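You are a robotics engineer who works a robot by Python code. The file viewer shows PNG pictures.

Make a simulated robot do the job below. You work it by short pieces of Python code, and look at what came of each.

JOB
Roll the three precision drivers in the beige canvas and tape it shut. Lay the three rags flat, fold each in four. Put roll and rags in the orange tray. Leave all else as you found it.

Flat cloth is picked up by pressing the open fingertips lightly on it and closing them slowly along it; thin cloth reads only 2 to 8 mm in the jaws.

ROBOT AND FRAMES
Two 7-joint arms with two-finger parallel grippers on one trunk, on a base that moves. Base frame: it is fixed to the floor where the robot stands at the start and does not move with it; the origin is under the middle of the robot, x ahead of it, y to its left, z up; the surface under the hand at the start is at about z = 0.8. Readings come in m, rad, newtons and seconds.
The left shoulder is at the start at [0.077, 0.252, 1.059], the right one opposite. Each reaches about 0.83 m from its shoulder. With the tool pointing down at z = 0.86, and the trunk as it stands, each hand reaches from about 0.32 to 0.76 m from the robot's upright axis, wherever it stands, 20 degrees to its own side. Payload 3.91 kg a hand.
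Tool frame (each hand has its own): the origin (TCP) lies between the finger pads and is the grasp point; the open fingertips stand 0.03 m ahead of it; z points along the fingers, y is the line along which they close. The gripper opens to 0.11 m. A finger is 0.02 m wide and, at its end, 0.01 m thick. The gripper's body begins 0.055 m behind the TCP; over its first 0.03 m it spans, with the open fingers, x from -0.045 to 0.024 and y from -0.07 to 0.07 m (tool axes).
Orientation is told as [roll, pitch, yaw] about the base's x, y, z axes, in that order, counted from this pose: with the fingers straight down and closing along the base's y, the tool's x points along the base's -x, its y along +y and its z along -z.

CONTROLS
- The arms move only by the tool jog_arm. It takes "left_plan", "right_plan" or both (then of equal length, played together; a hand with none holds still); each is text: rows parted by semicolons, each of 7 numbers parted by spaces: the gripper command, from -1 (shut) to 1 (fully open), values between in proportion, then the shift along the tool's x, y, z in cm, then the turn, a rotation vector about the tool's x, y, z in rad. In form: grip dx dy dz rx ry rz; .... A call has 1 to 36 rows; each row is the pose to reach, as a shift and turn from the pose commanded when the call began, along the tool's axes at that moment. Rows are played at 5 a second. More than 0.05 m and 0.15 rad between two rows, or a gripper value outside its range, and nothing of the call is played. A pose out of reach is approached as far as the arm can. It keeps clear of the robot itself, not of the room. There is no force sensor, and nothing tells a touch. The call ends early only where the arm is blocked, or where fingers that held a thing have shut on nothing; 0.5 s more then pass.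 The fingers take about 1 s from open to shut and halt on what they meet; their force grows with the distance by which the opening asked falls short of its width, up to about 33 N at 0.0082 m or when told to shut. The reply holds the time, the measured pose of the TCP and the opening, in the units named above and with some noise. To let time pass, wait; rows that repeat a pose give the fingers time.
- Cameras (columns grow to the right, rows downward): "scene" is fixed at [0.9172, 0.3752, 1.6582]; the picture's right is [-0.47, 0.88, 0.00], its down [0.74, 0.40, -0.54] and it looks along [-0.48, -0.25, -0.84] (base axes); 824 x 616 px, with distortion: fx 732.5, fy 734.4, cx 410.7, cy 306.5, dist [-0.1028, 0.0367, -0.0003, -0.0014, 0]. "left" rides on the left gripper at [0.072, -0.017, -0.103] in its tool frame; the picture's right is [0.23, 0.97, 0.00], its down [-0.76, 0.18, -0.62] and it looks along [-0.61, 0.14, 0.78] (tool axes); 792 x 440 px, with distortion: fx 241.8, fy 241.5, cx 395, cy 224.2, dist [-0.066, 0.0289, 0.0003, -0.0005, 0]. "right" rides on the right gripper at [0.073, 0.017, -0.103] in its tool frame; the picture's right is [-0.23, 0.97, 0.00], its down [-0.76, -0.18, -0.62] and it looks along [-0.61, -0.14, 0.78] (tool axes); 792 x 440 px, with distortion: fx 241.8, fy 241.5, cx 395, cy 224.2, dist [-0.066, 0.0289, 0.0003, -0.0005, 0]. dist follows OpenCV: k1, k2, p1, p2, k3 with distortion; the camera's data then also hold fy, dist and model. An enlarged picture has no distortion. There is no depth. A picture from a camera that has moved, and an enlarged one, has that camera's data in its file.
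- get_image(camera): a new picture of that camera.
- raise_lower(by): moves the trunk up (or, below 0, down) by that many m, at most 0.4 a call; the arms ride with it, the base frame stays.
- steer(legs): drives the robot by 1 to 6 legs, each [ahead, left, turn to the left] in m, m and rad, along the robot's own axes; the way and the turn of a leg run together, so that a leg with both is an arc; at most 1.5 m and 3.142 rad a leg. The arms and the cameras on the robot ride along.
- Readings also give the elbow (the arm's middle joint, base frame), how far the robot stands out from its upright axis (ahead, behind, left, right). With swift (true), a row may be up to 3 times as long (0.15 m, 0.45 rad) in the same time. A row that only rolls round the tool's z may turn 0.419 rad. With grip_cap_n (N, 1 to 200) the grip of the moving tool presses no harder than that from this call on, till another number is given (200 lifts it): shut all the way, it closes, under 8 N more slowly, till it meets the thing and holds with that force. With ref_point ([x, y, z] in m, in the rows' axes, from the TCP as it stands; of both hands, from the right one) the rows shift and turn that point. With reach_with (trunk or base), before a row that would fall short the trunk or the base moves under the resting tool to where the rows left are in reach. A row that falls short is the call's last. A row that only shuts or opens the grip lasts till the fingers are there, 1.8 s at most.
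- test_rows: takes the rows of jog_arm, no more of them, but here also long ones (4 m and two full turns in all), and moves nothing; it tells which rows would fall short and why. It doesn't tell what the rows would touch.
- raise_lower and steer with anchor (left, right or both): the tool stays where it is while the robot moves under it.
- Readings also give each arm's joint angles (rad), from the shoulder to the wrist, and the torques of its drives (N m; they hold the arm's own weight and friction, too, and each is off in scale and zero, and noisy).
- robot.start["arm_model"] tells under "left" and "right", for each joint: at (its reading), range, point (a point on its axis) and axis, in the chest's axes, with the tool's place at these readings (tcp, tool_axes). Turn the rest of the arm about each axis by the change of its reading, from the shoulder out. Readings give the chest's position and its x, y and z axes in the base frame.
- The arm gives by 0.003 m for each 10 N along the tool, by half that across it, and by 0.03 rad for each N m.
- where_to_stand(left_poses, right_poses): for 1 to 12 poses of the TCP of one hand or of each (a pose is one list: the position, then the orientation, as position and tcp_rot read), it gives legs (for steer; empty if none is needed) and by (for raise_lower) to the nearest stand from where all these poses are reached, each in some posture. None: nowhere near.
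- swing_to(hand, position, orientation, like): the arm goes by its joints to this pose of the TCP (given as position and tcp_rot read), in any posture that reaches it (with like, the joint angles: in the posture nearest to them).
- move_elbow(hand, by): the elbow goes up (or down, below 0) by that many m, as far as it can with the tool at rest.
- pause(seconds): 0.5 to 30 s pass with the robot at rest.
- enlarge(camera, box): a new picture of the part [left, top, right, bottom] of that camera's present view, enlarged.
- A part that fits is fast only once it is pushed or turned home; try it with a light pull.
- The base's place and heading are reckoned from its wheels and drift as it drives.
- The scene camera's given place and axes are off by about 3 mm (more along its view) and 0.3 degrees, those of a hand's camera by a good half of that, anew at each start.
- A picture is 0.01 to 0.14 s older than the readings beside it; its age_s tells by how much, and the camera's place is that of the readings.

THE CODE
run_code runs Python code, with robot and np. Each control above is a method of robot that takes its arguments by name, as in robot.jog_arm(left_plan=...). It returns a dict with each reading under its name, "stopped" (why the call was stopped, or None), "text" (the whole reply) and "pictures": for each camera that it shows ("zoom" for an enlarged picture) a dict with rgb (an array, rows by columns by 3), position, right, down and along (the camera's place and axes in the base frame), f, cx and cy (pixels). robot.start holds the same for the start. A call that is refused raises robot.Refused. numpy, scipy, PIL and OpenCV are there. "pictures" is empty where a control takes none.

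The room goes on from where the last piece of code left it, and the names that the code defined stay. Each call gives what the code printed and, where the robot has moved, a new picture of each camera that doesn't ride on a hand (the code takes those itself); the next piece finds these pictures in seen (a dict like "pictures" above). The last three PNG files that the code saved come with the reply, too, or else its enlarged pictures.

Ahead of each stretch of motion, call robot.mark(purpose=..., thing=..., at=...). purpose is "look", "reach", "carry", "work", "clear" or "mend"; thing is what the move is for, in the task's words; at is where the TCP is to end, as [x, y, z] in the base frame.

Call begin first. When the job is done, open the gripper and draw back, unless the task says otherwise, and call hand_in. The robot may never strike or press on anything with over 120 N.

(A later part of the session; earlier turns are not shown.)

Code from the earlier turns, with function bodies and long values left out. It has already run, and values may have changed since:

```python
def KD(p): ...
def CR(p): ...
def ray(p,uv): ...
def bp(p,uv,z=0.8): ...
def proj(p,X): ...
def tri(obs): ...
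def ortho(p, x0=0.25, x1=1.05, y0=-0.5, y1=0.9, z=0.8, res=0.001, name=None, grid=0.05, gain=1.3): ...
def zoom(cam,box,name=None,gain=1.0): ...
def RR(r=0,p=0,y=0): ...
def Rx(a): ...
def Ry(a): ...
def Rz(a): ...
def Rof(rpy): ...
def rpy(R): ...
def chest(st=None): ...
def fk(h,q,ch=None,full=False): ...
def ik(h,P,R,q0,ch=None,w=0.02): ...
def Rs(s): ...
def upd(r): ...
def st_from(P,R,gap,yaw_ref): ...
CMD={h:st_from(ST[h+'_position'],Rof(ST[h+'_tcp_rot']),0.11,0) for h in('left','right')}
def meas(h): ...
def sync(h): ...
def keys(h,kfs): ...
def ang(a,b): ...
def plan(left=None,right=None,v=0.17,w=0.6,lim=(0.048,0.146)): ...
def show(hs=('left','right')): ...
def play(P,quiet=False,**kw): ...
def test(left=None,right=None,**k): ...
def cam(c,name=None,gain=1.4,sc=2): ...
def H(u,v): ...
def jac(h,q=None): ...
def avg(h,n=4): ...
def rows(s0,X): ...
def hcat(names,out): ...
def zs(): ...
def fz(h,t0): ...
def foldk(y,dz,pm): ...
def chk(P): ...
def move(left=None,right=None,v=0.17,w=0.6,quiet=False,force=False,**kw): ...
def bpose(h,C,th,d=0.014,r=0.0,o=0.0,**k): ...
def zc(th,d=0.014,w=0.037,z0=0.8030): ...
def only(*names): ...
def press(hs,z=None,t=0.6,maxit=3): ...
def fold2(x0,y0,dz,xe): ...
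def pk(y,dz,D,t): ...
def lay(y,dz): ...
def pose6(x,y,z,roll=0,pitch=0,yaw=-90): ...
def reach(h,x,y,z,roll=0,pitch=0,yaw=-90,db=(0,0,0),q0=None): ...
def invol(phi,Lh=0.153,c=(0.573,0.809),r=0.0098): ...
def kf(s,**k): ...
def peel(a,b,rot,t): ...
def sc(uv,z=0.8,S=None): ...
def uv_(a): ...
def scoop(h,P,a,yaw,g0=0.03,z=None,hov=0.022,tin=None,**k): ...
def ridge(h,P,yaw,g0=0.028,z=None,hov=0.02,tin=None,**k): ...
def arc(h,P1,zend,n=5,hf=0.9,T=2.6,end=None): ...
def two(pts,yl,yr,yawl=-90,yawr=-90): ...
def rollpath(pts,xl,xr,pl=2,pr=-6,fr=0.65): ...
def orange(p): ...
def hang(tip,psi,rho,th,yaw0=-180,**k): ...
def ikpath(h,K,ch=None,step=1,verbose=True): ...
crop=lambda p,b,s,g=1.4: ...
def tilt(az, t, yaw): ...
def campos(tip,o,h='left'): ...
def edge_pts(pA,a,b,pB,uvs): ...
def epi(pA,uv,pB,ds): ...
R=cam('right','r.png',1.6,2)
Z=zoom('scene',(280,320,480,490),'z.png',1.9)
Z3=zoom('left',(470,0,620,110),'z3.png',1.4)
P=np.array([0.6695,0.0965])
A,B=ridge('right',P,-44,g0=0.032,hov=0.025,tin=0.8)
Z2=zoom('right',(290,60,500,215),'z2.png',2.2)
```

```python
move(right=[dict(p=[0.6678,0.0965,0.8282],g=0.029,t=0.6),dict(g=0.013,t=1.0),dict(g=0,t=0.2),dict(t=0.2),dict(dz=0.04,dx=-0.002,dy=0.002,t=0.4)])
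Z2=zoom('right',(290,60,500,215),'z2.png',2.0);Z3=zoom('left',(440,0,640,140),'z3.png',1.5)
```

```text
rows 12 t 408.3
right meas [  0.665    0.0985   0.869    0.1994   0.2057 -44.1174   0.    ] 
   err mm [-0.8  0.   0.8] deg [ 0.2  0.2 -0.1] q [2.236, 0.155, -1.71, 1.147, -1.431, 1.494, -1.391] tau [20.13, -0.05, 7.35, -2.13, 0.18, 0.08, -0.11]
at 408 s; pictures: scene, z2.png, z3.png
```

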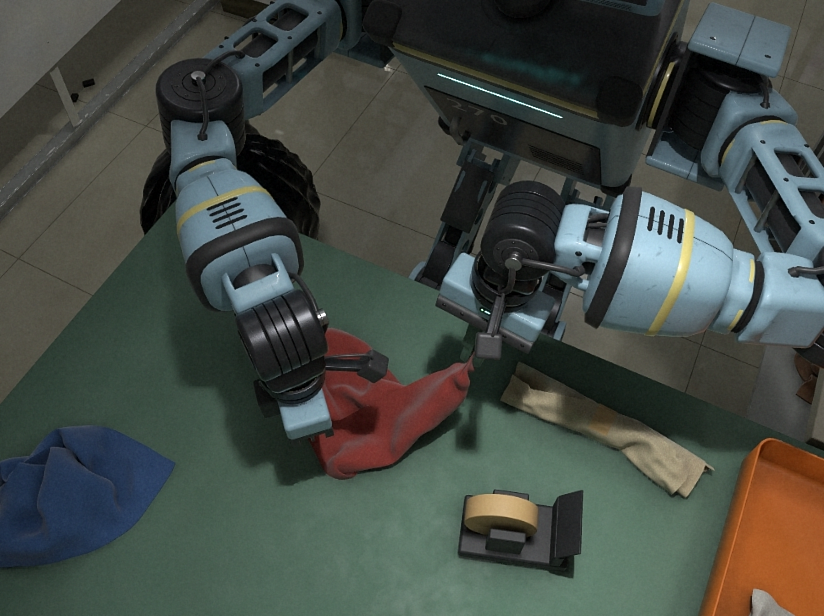

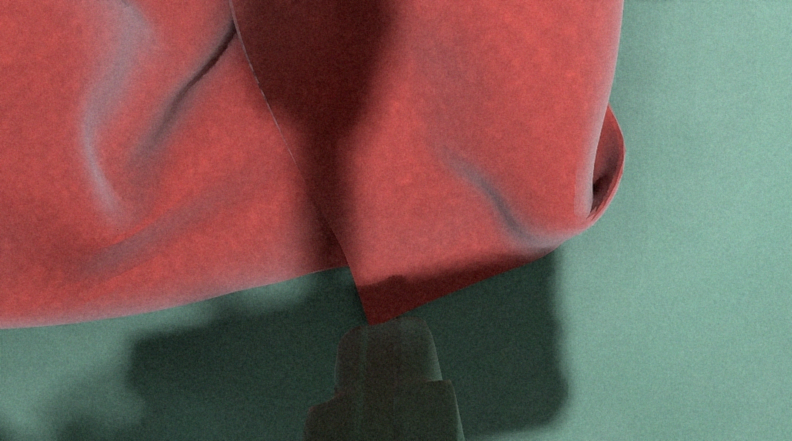

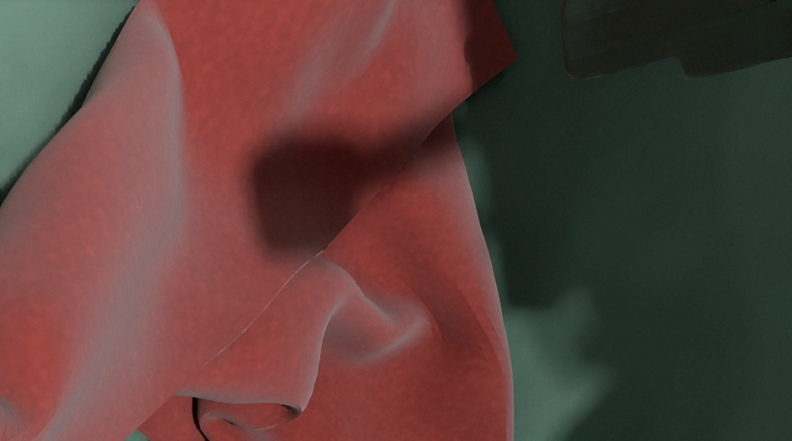

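```python
print('V',tri([(Z2,(370,324)),(Z3,(516,60))]))
for z in (0.8,0.805,0.81): print(z,bp(Z2,(370,324),z),bp(Z3,(516,60),z))
print('lower cross',bp(Z2,(346,265),0.803),bp(Z3,(453,112),0.803))
ortho(Z2,0.62,0.74,0.04,0.18,z=0.803,res=0.0002,name='a.png',grid=0.01,gain=2.4);
Z=zoom('scene',(290,400,400,490),'z.png',2.2)
```

```text
V (array([0.6689, 0.0789, 0.7852]), [0.0009, 0.0009])
0.8 [0.6646 0.0851 0.8   ] [0.6646 0.0902 0.8   ]
0.805 [0.6634 0.0873 0.805 ] [0.6629 0.0939 0.805 ]
0.81 [0.6623 0.0895 0.81  ] [0.6611 0.0976 0.81  ]
lower cross [0.6498 0.0974 0.803 ] [0.649  0.1041 0.803 ]
at 408 s; pictures: a.png, z.png
```

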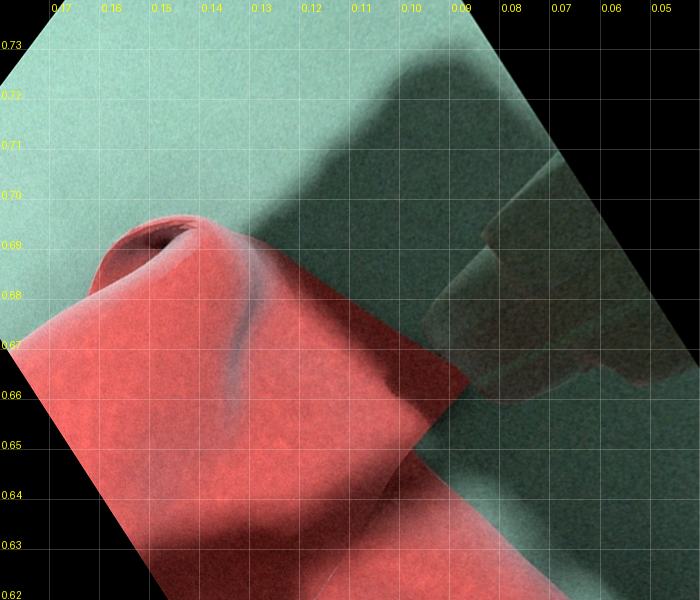

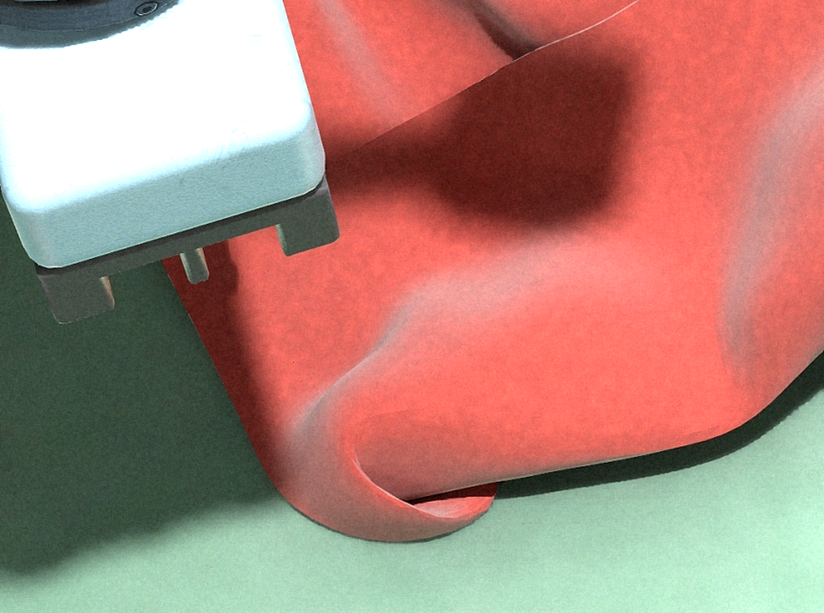

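```python
robot.mark(purpose='mend',thing='red rag second corner',at=[0.685,0.074,0.828])
KR=[dict(p=[0.6672,0.0975,0.8284],t=0.6),dict(t=0.2),dict(p=[0.684,0.073,0.8284],t=0.8),dict(dz=0.03,dx=-0.006,dy=0.008,g=0.02,t=0.6)]
KL=[dict(dx=0.008,dy=-0.01,dz=-0.004,t=0.6),dict(dx=0.003,dy=-0.004,t=0.2),dict(dx=0.011,dy=-0.016,t=0.8),dict(t=0.6)]
move(left=KL,right=KR)
Z2=zoom('right',(290,60,500,215),'z2.png',2.2)
ortho(Z2,0.62,0.74,0.02,0.16,z=0.801,res=0.0002,name='a.png',grid=0.01,gain=2.4);
```

```text
rows 11 t 410.9
left meas [   0.5433    0.2132    0.9302   -6.0454   -7.8139 -179.7949    0.0029] 
   err mm [ 0.5  0.1 -0.3] deg [-0.   0.2  0.2] q [2.306, 0.539, -1.559, 1.932, 1.618, -1.482, -1.747] tau [11.64, 0.36, 9.98, -1.32, -0.04, 0.19, 0.03]
right meas [  0.6781   0.0808   0.8591   0.0374   0.2032 -44.1175   0.0194] 
   err mm [ 0.1 -0.2  0.7] deg [ 0.   0.2 -0.1] q [2.213, 0.171, -1.709, 1.107, -1.449, 1.491, -1.445] tau [20.9, -0.58, 7.25, -1.93, 0.24, 0.11, -0.15]
at 411 s; pictures: scene, z2.png, a.png
```

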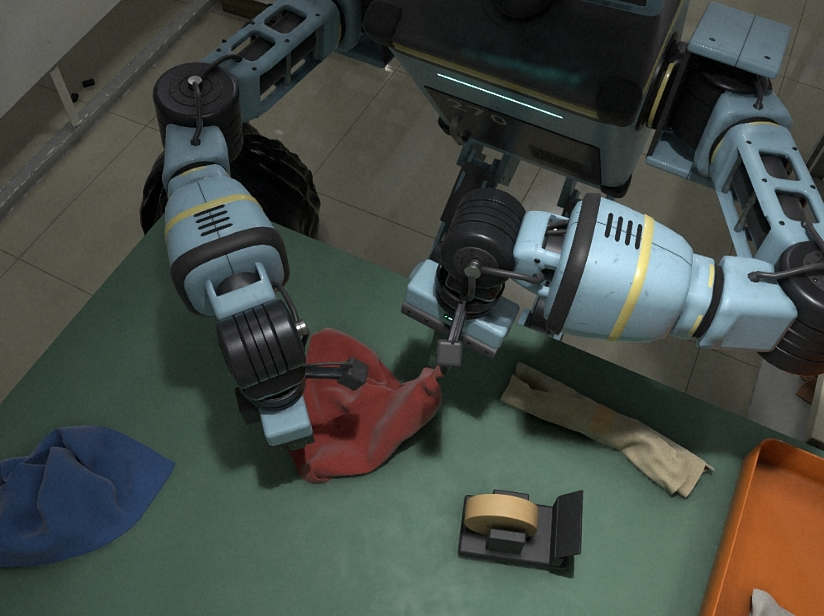

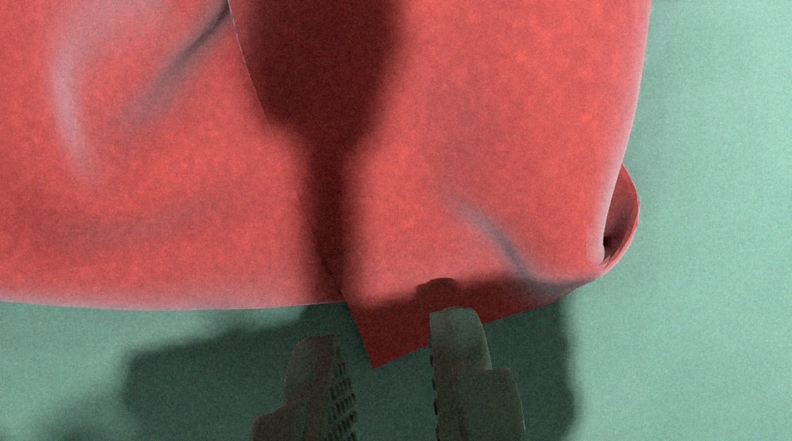

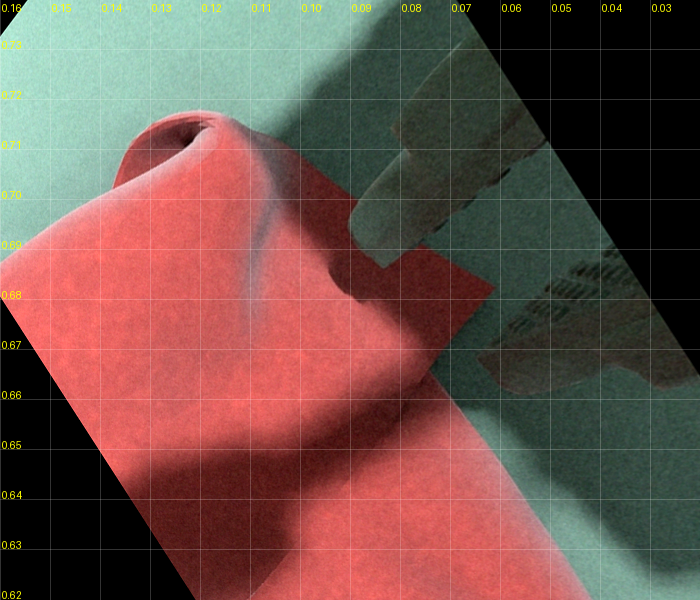

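```python
robot.mark(purpose='mend',thing='red rag second corner',at=[0.685,0.087,0.828])
move(right=[dict(p=[0.6853,0.0867,0.845],g=0.031,yaw=-42,t=0.4),dict(z=0.8284,t=0.4),dict(g=0.013,t=1.0),dict(g=0,t=0.2),dict(t=0.2),dict(dz=0.045,dx=-0.002,dy=0.002,t=0.4)])
Z2=zoom('right',(290,60,500,215),'z2.png',2.0);Z3=zoom('left',(440,0,640,140),'z3.png',1.7)
```

```text
rows 13 t 419.6
right meas [  0.6825   0.0885   0.874    0.2387   0.0932 -42.1124   0.    ] 
   err mm [-0.8 -0.2  0.6] deg [ 0.2  0.1 -0.1] q [2.229, 0.141, -1.689, 1.059, -1.443, 1.518, -1.496] tau [20.92, 0.42, 7.08, -1.63, 0.22, 0.11, -0.07]
at 420 s; pictures: scene, z2.png, z3.png
```

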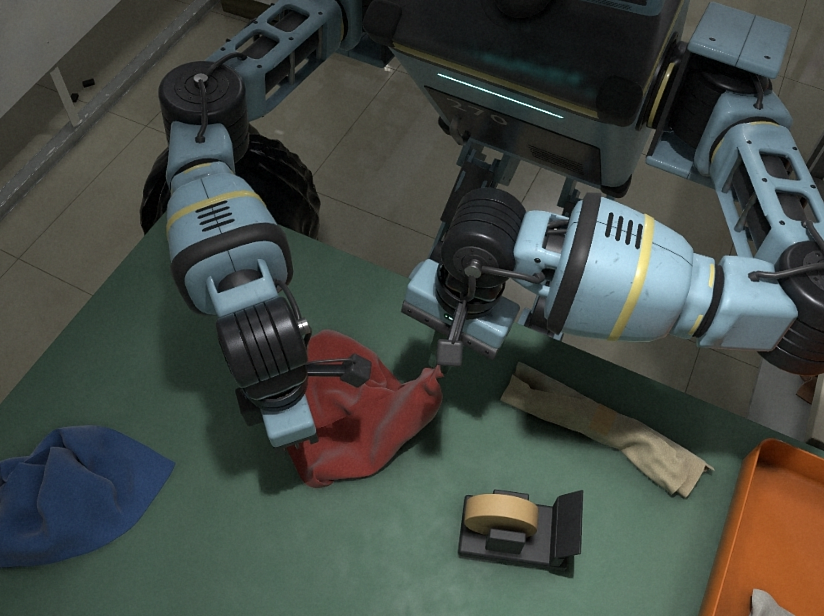

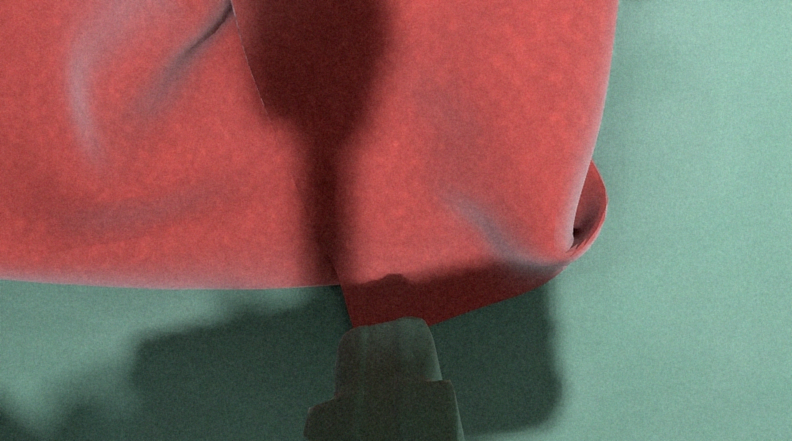

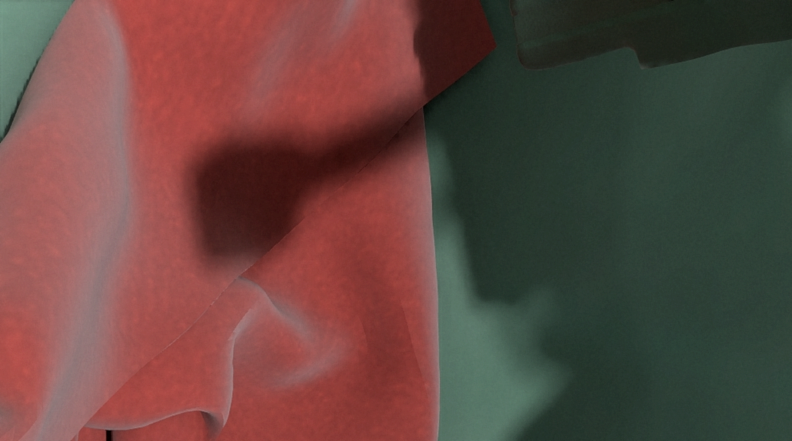

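```python
KL=[dict(tip=[0.56,0.215,0.95],t=0.6,pitch=-12,roll=-6),dict(tip=[0.60,0.205,1.05],t=0.8,pitch=-22,roll=-10),dict(tip=[0.625,0.195,1.125],t=0.8,pitch=-28,roll=-12)]
KR=[dict(tip=[0.675,0.05,0.875],t=0.6,roll=10,yaw=-52,g=0.02),dict(tip=[0.655,0.015,0.895],t=0.8,roll=32,yaw=-72,g=0.045),dict(tip=[0.64,0.01,0.90],t=0.8,roll=52,yaw=-90,g=0.06)]
test(left=KL,right=KR)
robot.mark(purpose='mend',thing='red rag second corner',at=[0.64,-0.014,0.918])
move(left=KL,right=KR)
S=cam('scene','s.png',1.5,2);R=cam('right','r.png',1.6,2);L=cam('left','l.png',1.3,1.5)
```

```text
12 rows: every row is in reach
rows 12 t 422.5
left meas [   0.6114    0.2011    1.151   -12.0465  -28.0349 -179.9176    0.0029] 
   err mm [ 0.2 -0.1  0.1] deg [-0.  -0.   0.1] q [2.595, 0.449, -1.363, 1.599, 1.628, -1.569, -1.99] tau [11.39, 0.54, 8.77, -2.19, -0.29, 0.61, 0.03]
right meas [  0.6401  -0.0143   0.9184  52.025   -0.1366 -90.3969   0.059 ] 
   err mm [ 0.1 -0.7 -0.1] deg [ 0.  -0.1 -0.4] q [1.988, 0.812, -1.381, 1.529, -0.937, 1.086, -1.028] tau [17.99, 0.25, 8.59, -0.44, 0.69, -0.26, -0.14]
at 425 s; pictures: scene, s.png, r.png, l.png
```

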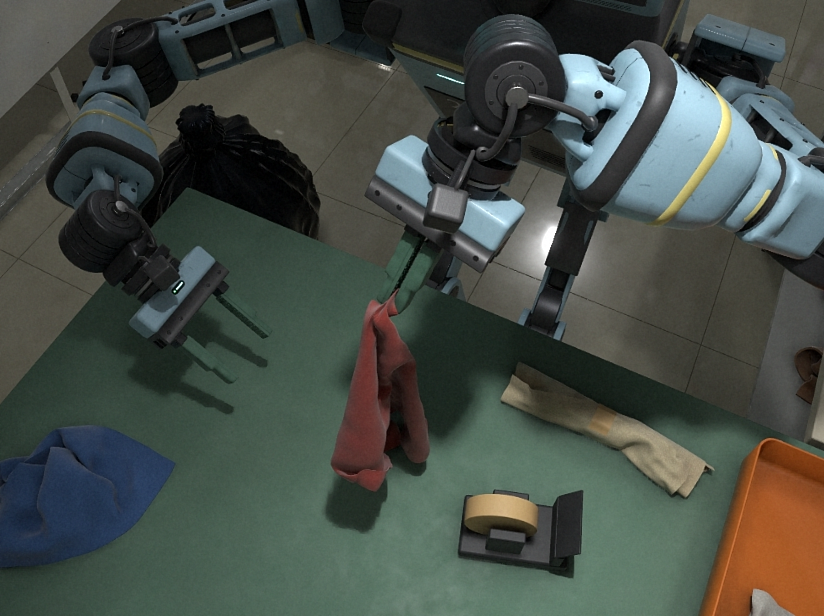

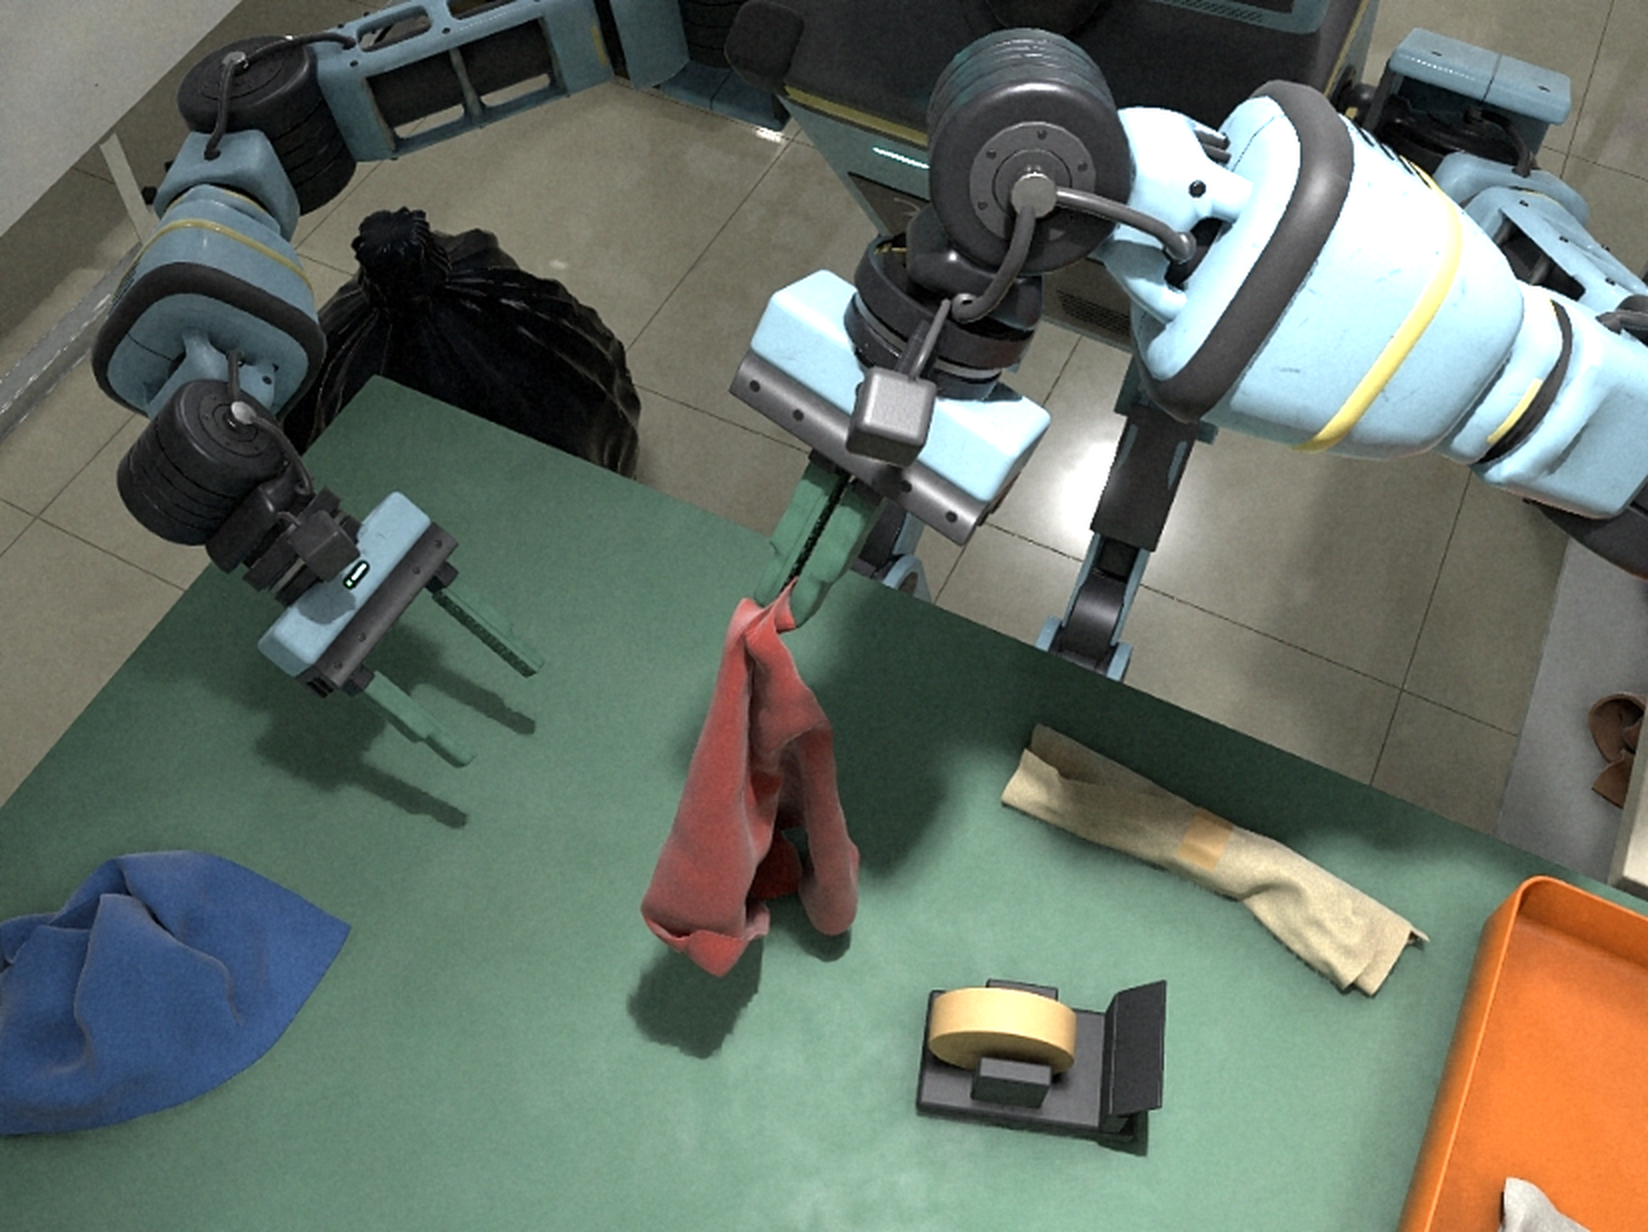

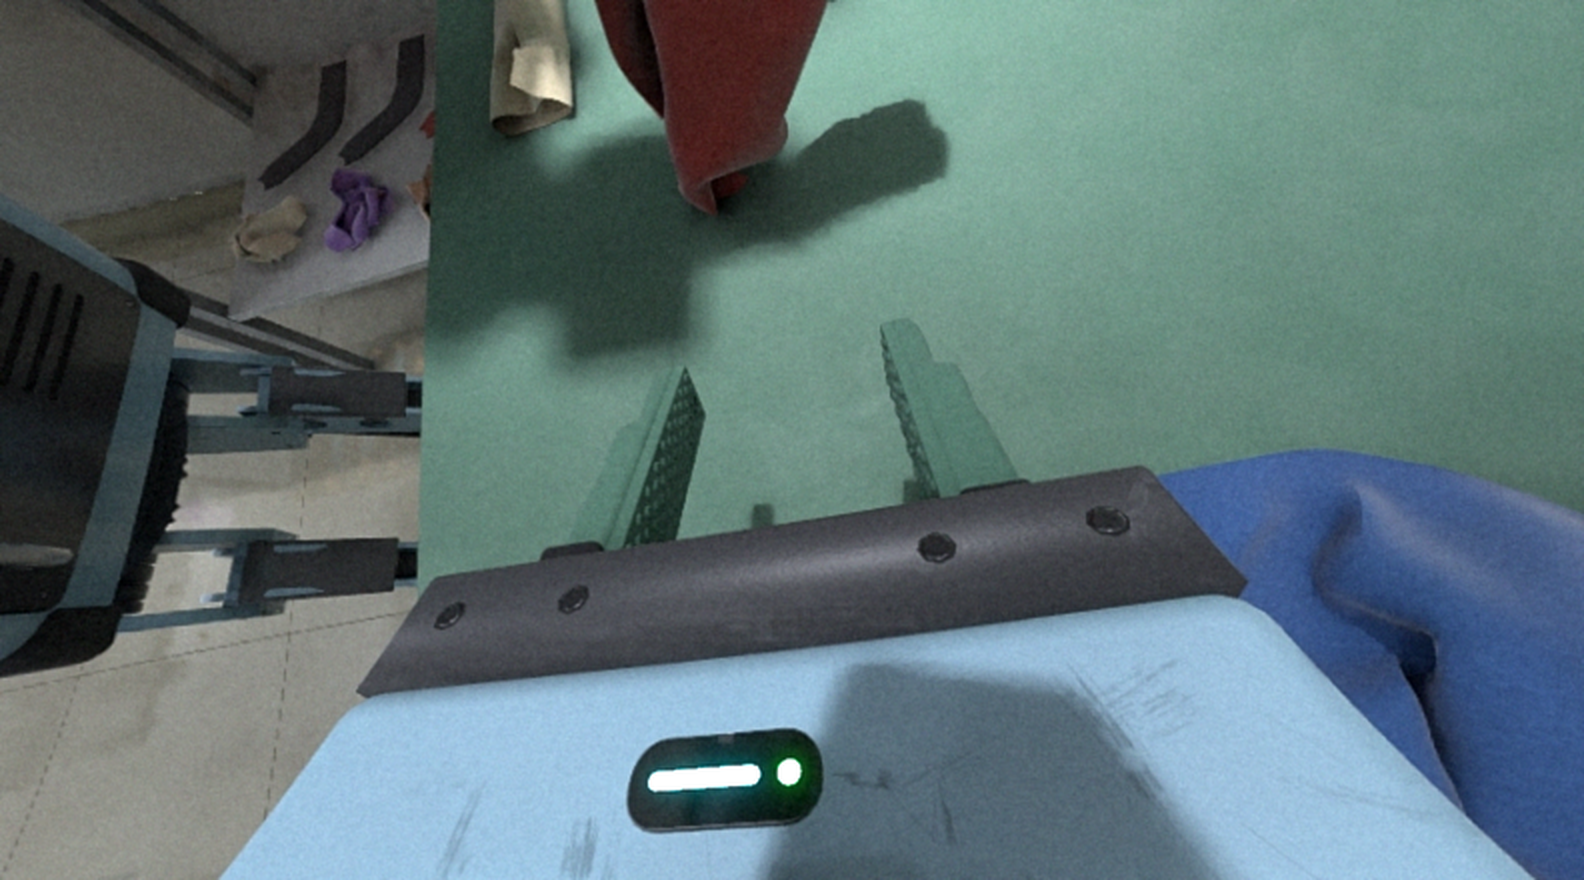

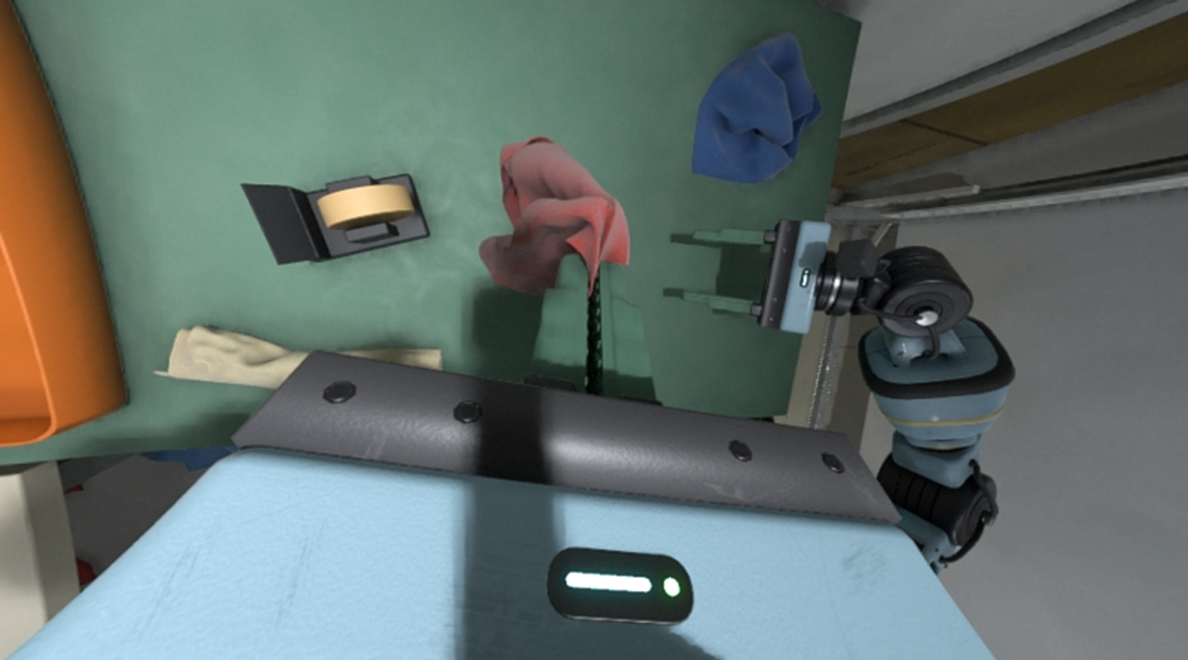

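```python
Z=zoom('scene',(290,340,470,510),'z.png',1.9)
Z2=zoom('right',(270,0,470,120),'z2.png',3.0)
Z3=zoom('left',(300,75,460,205),'z3.png',1.3)
```

```text
at 425 s; pictures: z.png, z2.png, z3.png
```

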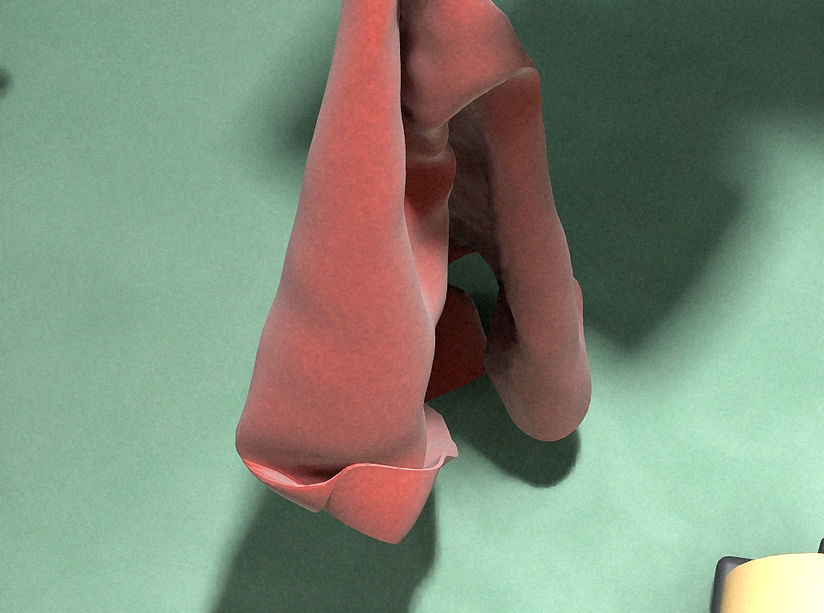

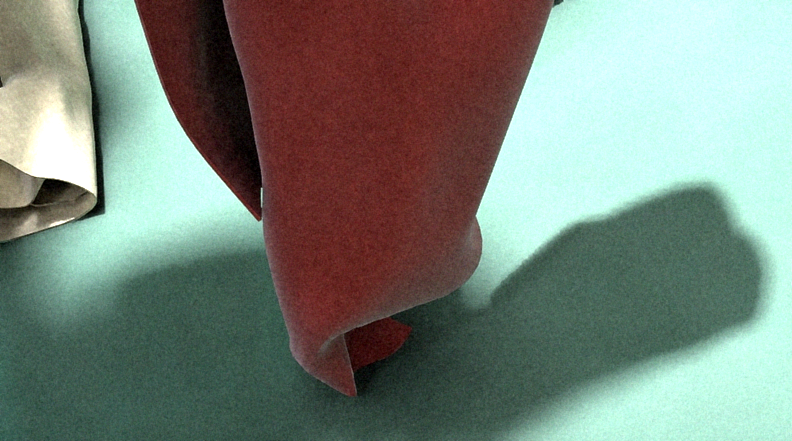

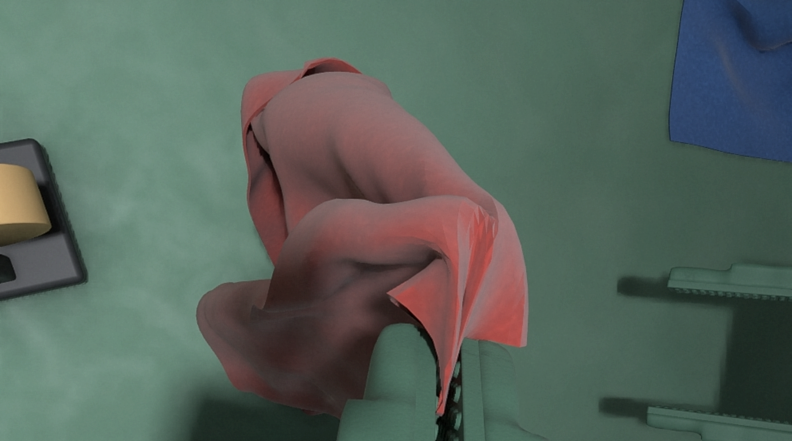

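```python
print(np.round(epi(Z3,(525,347),Z2,np.arange(0.2,0.52,0.02)),3))
Z2b=zoom('right',(320,50,410,115),'z2.png',3.5)
print(np.round(epi(Z2,(355,397),Z3,np.arange(0.2,0.42,0.02)),3))
print(np.round(epi(Z2,(260,219),Z3,np.arange(0.2,0.42,0.02)),3))
```

```text
[[     0.633      0.164      1.086  -4300.393 -15492.238]
 [     0.633      0.156      1.067  -1312.435  -5463.269]
 [     0.634      0.149      1.049   -551.19   -2908.18 ]
 [     0.634      0.141      1.03    -203.246  -1740.317]
 [     0.634      0.134      1.012     -3.877  -1071.143]
 [     0.634      0.126      0.993    125.338   -637.438]
 [     0.635      0.119      0.975    215.887   -333.512]
 [     0.635      0.111      0.956    282.867   -108.695]
 [     0.635      0.103      0.938    334.421     64.343]
 [     0.635      0.096      0.919    375.327    201.643]
 [     0.636      0.088      0.901    408.576    313.24 ]
 [     0.636      0.081      0.882    436.133    405.735]
 [     0.636      0.073      0.864    459.345    483.644]
 [     0.636      0.066      0.845    479.164    550.167]
 [     0.637      0.058      0.827    496.284    607.629]
 [     0.637      0.05       0.808    511.221    657.763]]
[[  0.62    0.079   0.892 530.726 378.84 ]
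 [  0.617   0.093   0.878 496.039 381.708]
 [  0.613   0.106   0.863 463.061 384.434]
 [  0.609   0.119   0.848 431.669 387.029]
 [  0.606   0.132   0.834 401.75  389.502]
 [  0.602   0.145   0.819 373.203 391.862]
 [  0.598   0.158   0.804 345.936 394.116]
 [  0.595   0.171   0.79  319.865 396.271]
 [  0.591   0.184   0.775 294.913 398.333]
 [  0.587   0.197   0.76  271.009 400.309]
 [  0.583   0.21    0.745 248.089 402.204]]
[[  0.612   0.101   0.918 506.747 394.73 ]
 [  0.608   0.117   0.906 467.281 399.081]
 [  0.604   0.132   0.894 429.344 403.263]
 [  0.599   0.147   0.882 392.849 407.286]
 [  0.595   0.163   0.869 357.716 411.16 ]
 [  0.59    0.178   0.857 323.869 414.891]
 [  0.586   0.193   0.845 291.239 418.488]
 [  0.581   0.208   0.833 259.761 421.959]
 [  0.577   0.224   0.821 229.377 425.308]
 [  0.572   0.239   0.809 200.029 428.544]
 [  0.568   0.254   0.797 171.665 431.671]]
at 425 s; pictures: z2.png
```

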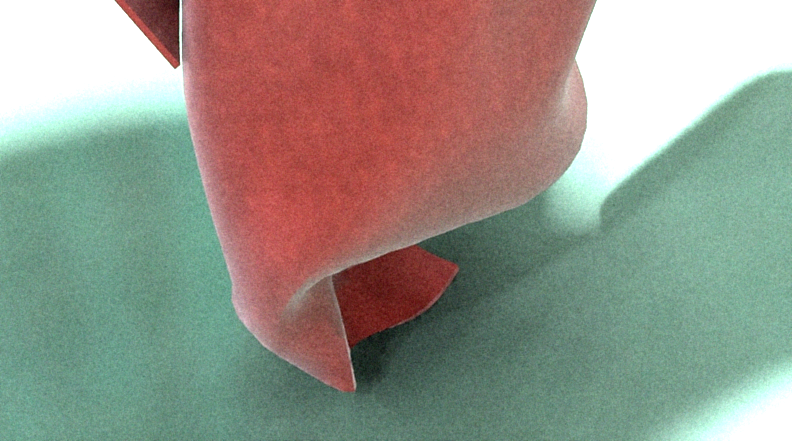

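```python
for a,b in (((397,543),(246,82)),((320,512),(318,60)),((458,455),(243,122)),((237,447),(388,85)),((350,465),(305,68)),((545,440),(200,300))):
    print(a,tri([(Z,a),(Z3,b)]))
print(np.round(epi(Z,(237,447),Z2,np.arange(0.68,0.92,0.02)),3))
Z4=zoom('scene',(310,440,400,510),'z.png',2.2)
Z5=zoom('left',(320,80,400,140),'z3.png',1.5)
Z6=zoom('scene',(350,280,430,360),'z2.png',2.0)
```

```text
(397, 543) (array([0.7207, 0.2292, 0.9357]), [0.0007, 0.0007])
(320, 512) (array([0.7279, 0.2071, 0.9523]), [0.0029, 0.0029])
(458, 455) (array([0.6993, 0.2338, 0.9626]), [0.0042, 0.0042])
(237, 447) (array([0.7236, 0.1798, 0.9569]), [0.0013, 0.0013])
(350, 465) (array([0.7183, 0.213 , 0.9731]), [0.0024, 0.0024])
(545, 440) (array([0.6424, 0.2396, 0.8453]), [0.0026, 0.0026])
[[    0.742     0.2       1.025  1149.6   -2576.489]
 [    0.737     0.195     1.006   995.78  -1737.857]
 [    0.732     0.19      0.988   896.904 -1198.783]
 [    0.727     0.185     0.969   827.995  -823.085]
 [    0.722     0.179     0.95    777.221  -546.267]
 [    0.717     0.174     0.932   738.257  -333.831]
 [    0.711     0.169     0.913   707.411  -165.657]
 [    0.706     0.164     0.894   682.385   -29.216]
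 [    0.701     0.159     0.876   661.675    83.699]
 [    0.696     0.154     0.857   644.252   178.689]
 [    0.691     0.148     0.839   629.391   259.71 ]
 [    0.686     0.143     0.82    616.566   329.631]]
at 425 s; pictures: z.png, z3.png, z2.png
```

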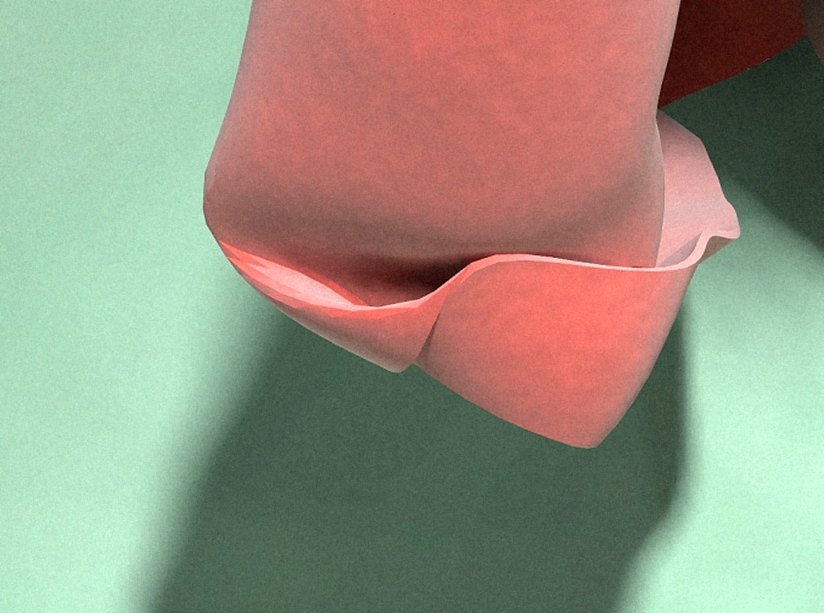

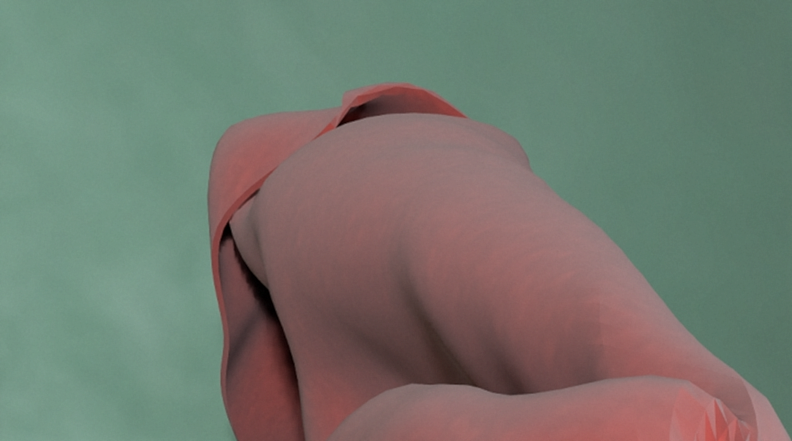

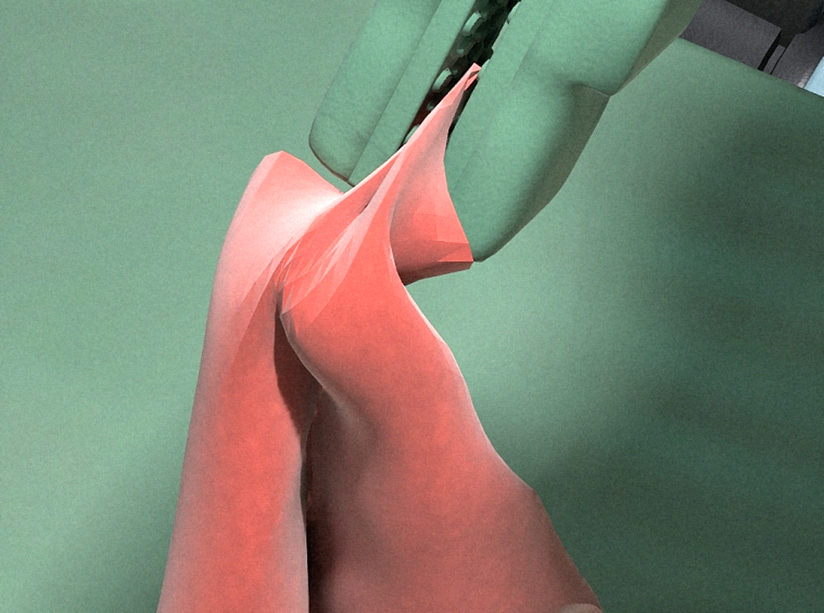

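```python
KR=[dict(tip=[0.655,0.04,0.945],t=1.0,roll=76,yaw=-90,g=0.05)]
print(ikpath('right',KR,step=5));test(right=KR)
robot.mark(purpose='reach',thing='red rag second corner',at=[0.655,0.011,0.952])
move(right=KR)
R=cam('right','r.png',2.2,2);Z2=zoom('right',(300,0,540,150),'z2.png',3.5)
```

```text
0 [  0.64  -0.01   0.92  52.     0.   -90.  ] [ 1.97  0.81 -1.38  1.52 -0.94  1.08 -1.04] 0.0 0.0
5 [  0.66   0.01   0.95  76.     0.   -90.  ] [ 1.77  0.75 -1.15  1.43 -0.65  1.02 -1.28] 0.0 0.0
[]
5 rows: every row is in reach
rows 5 t 426.1
right meas [  0.6554   0.01     0.9523  76.2032  -0.5766 -90.4671   0.0499] 
   err mm [ 0.4 -0.9  0. ] deg [ 0.2 -0.6 -0.5] q [1.798, 0.757, -1.183, 1.433, -0.625, 1.009, -1.288] tau [17.51, 1.47, 8.81, 0.84, 1.04, -0.13, -0.14]
at 426 s; pictures: scene, r.png, z2.png
```

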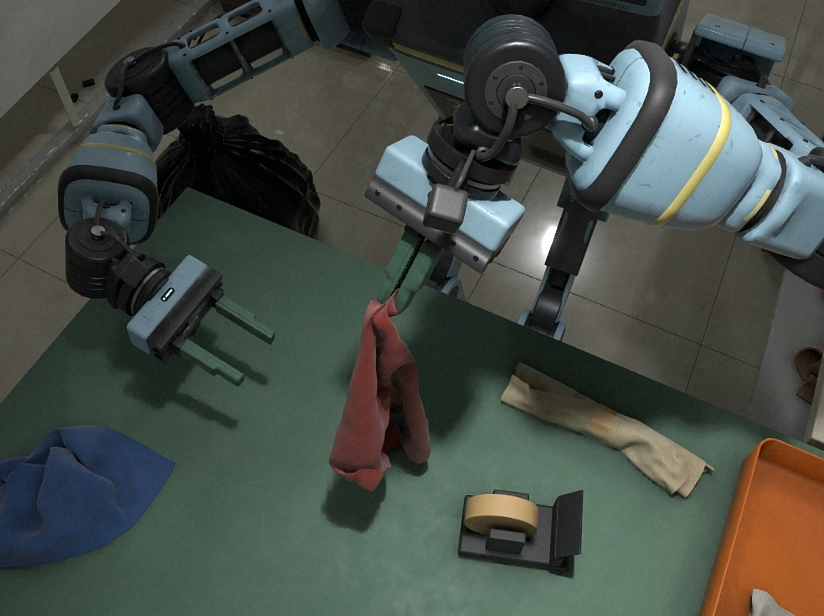

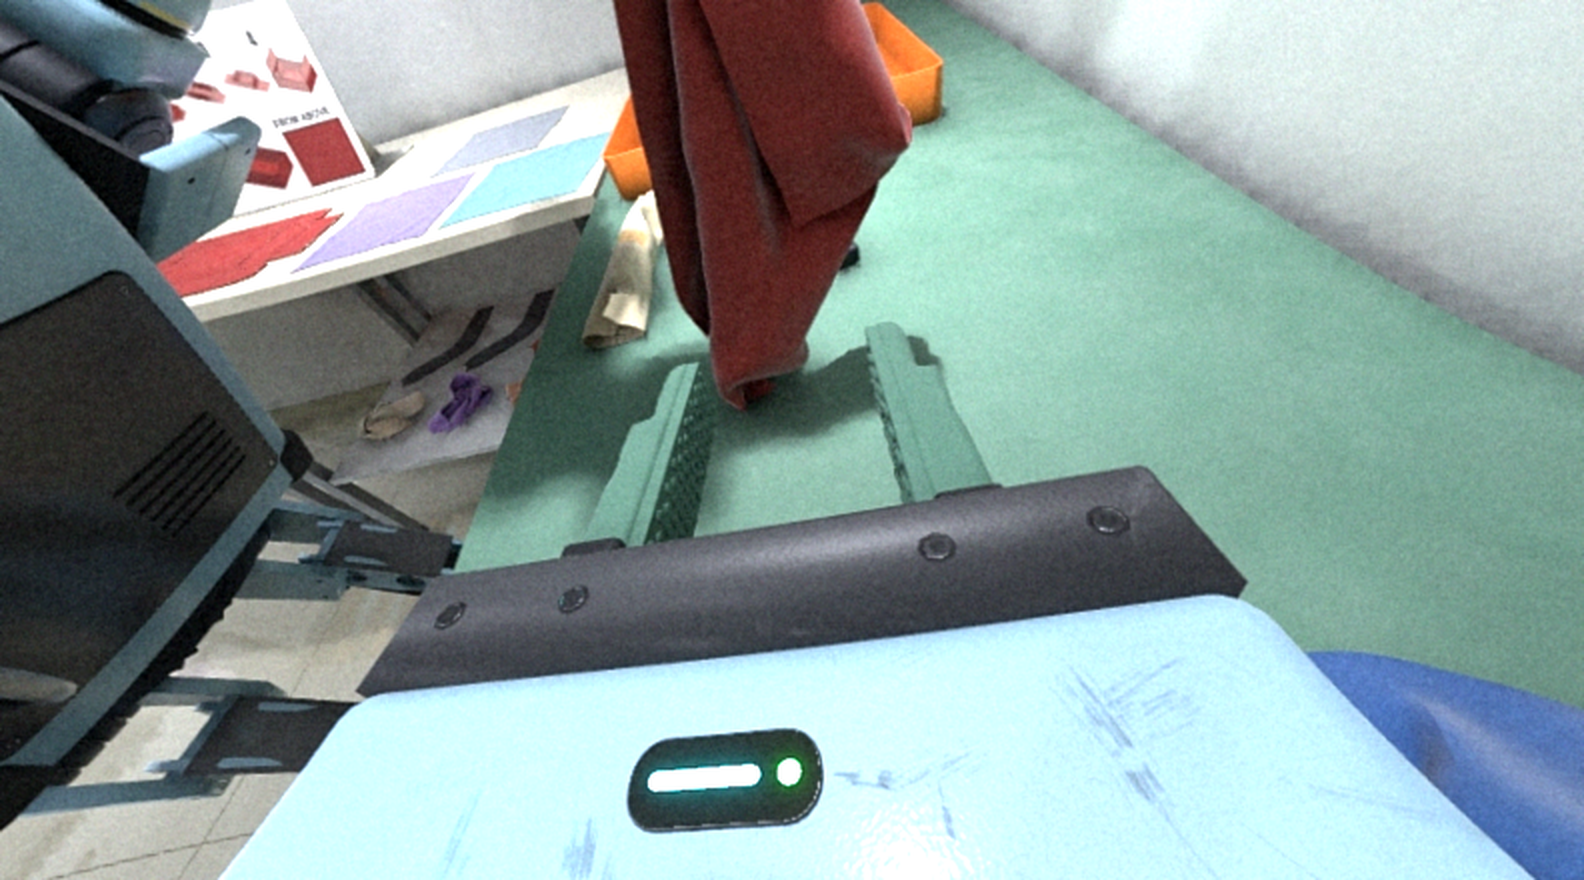

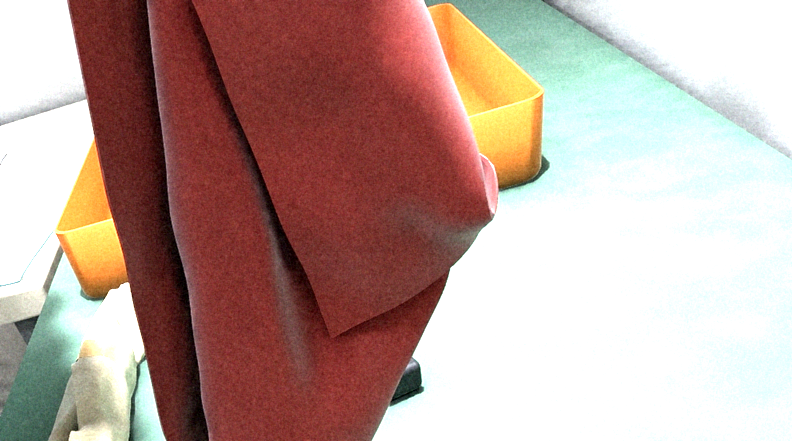

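```python
Zs=zoom('right',(80,0,200,115),'z.png',1.0)
T=CMD['left'][:3]+0.03*Rs(CMD['left'])[:,2]
o=np.array(Z2['position']);dd=ray(Z2,(333,336))[0]
for s in (0.2,0.22,0.24,0.26,0.28): print(np.round(o+s*dd,3),round(np.linalg.norm(o+s*dd-T),3))
Rn=Rz(70)@Rs(CMD['left']);s=st_from([0,0,0],Rn,0,-110);print(s)
KL=[dict(tip=[0.615,0.17,1.15],t=1.8,roll=8,pitch=-29,yaw=-114)]
print(ikpath('left',KL,step=9));test(left=KL)
robot.mark(purpose='mend',thing='red rag',at=[0.60,0.166,1.176])
move(left=KL)
R=cam('right','r.png',2.2,2);Z2=zoom('right',(280,0,520,150),'z2.png',3.0);Z=zoom('scene',(250,280,470,500),'z3.png',1.9)
```

```text
[0.664 0.105 0.956] 0.196
[0.663 0.122 0.947] 0.196
[0.662 0.14  0.938] 0.199
[0.661 0.158 0.929] 0.203
[0.661 0.176 0.919] 0.21
[   0.        0.        0.       21.1253  -22.199  -117.1924    0.    ]
0 [   0.61    0.2     1.15  -12.    -28.   -180.  ] [ 2.58  0.45 -1.37  1.61  1.62 -1.56 -1.99] 0.0 0.0
9 [   0.6     0.17    1.17    6.04  -28.9  -120.47] [ 2.73  0.21 -1.49  1.42  1.6  -1.78 -0.89] 0.0 0.0
[]
11 rows: every row is in reach
rows 11 t 428.8
left meas [   0.601     0.166     1.1761    7.892   -28.9277 -113.925     0.0029] 
   err mm [0.4 0.2 0.1] deg [-0.1  0.1  0.1] q [2.759, 0.18, -1.504, 1.384, 1.613, -1.803, -0.785] tau [11.01, 3.34, 7.98, -2.67, -0.37, 0.23, 0.02]
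at 430 s; pictures: scene, r.png, z2.png, z3.png
```

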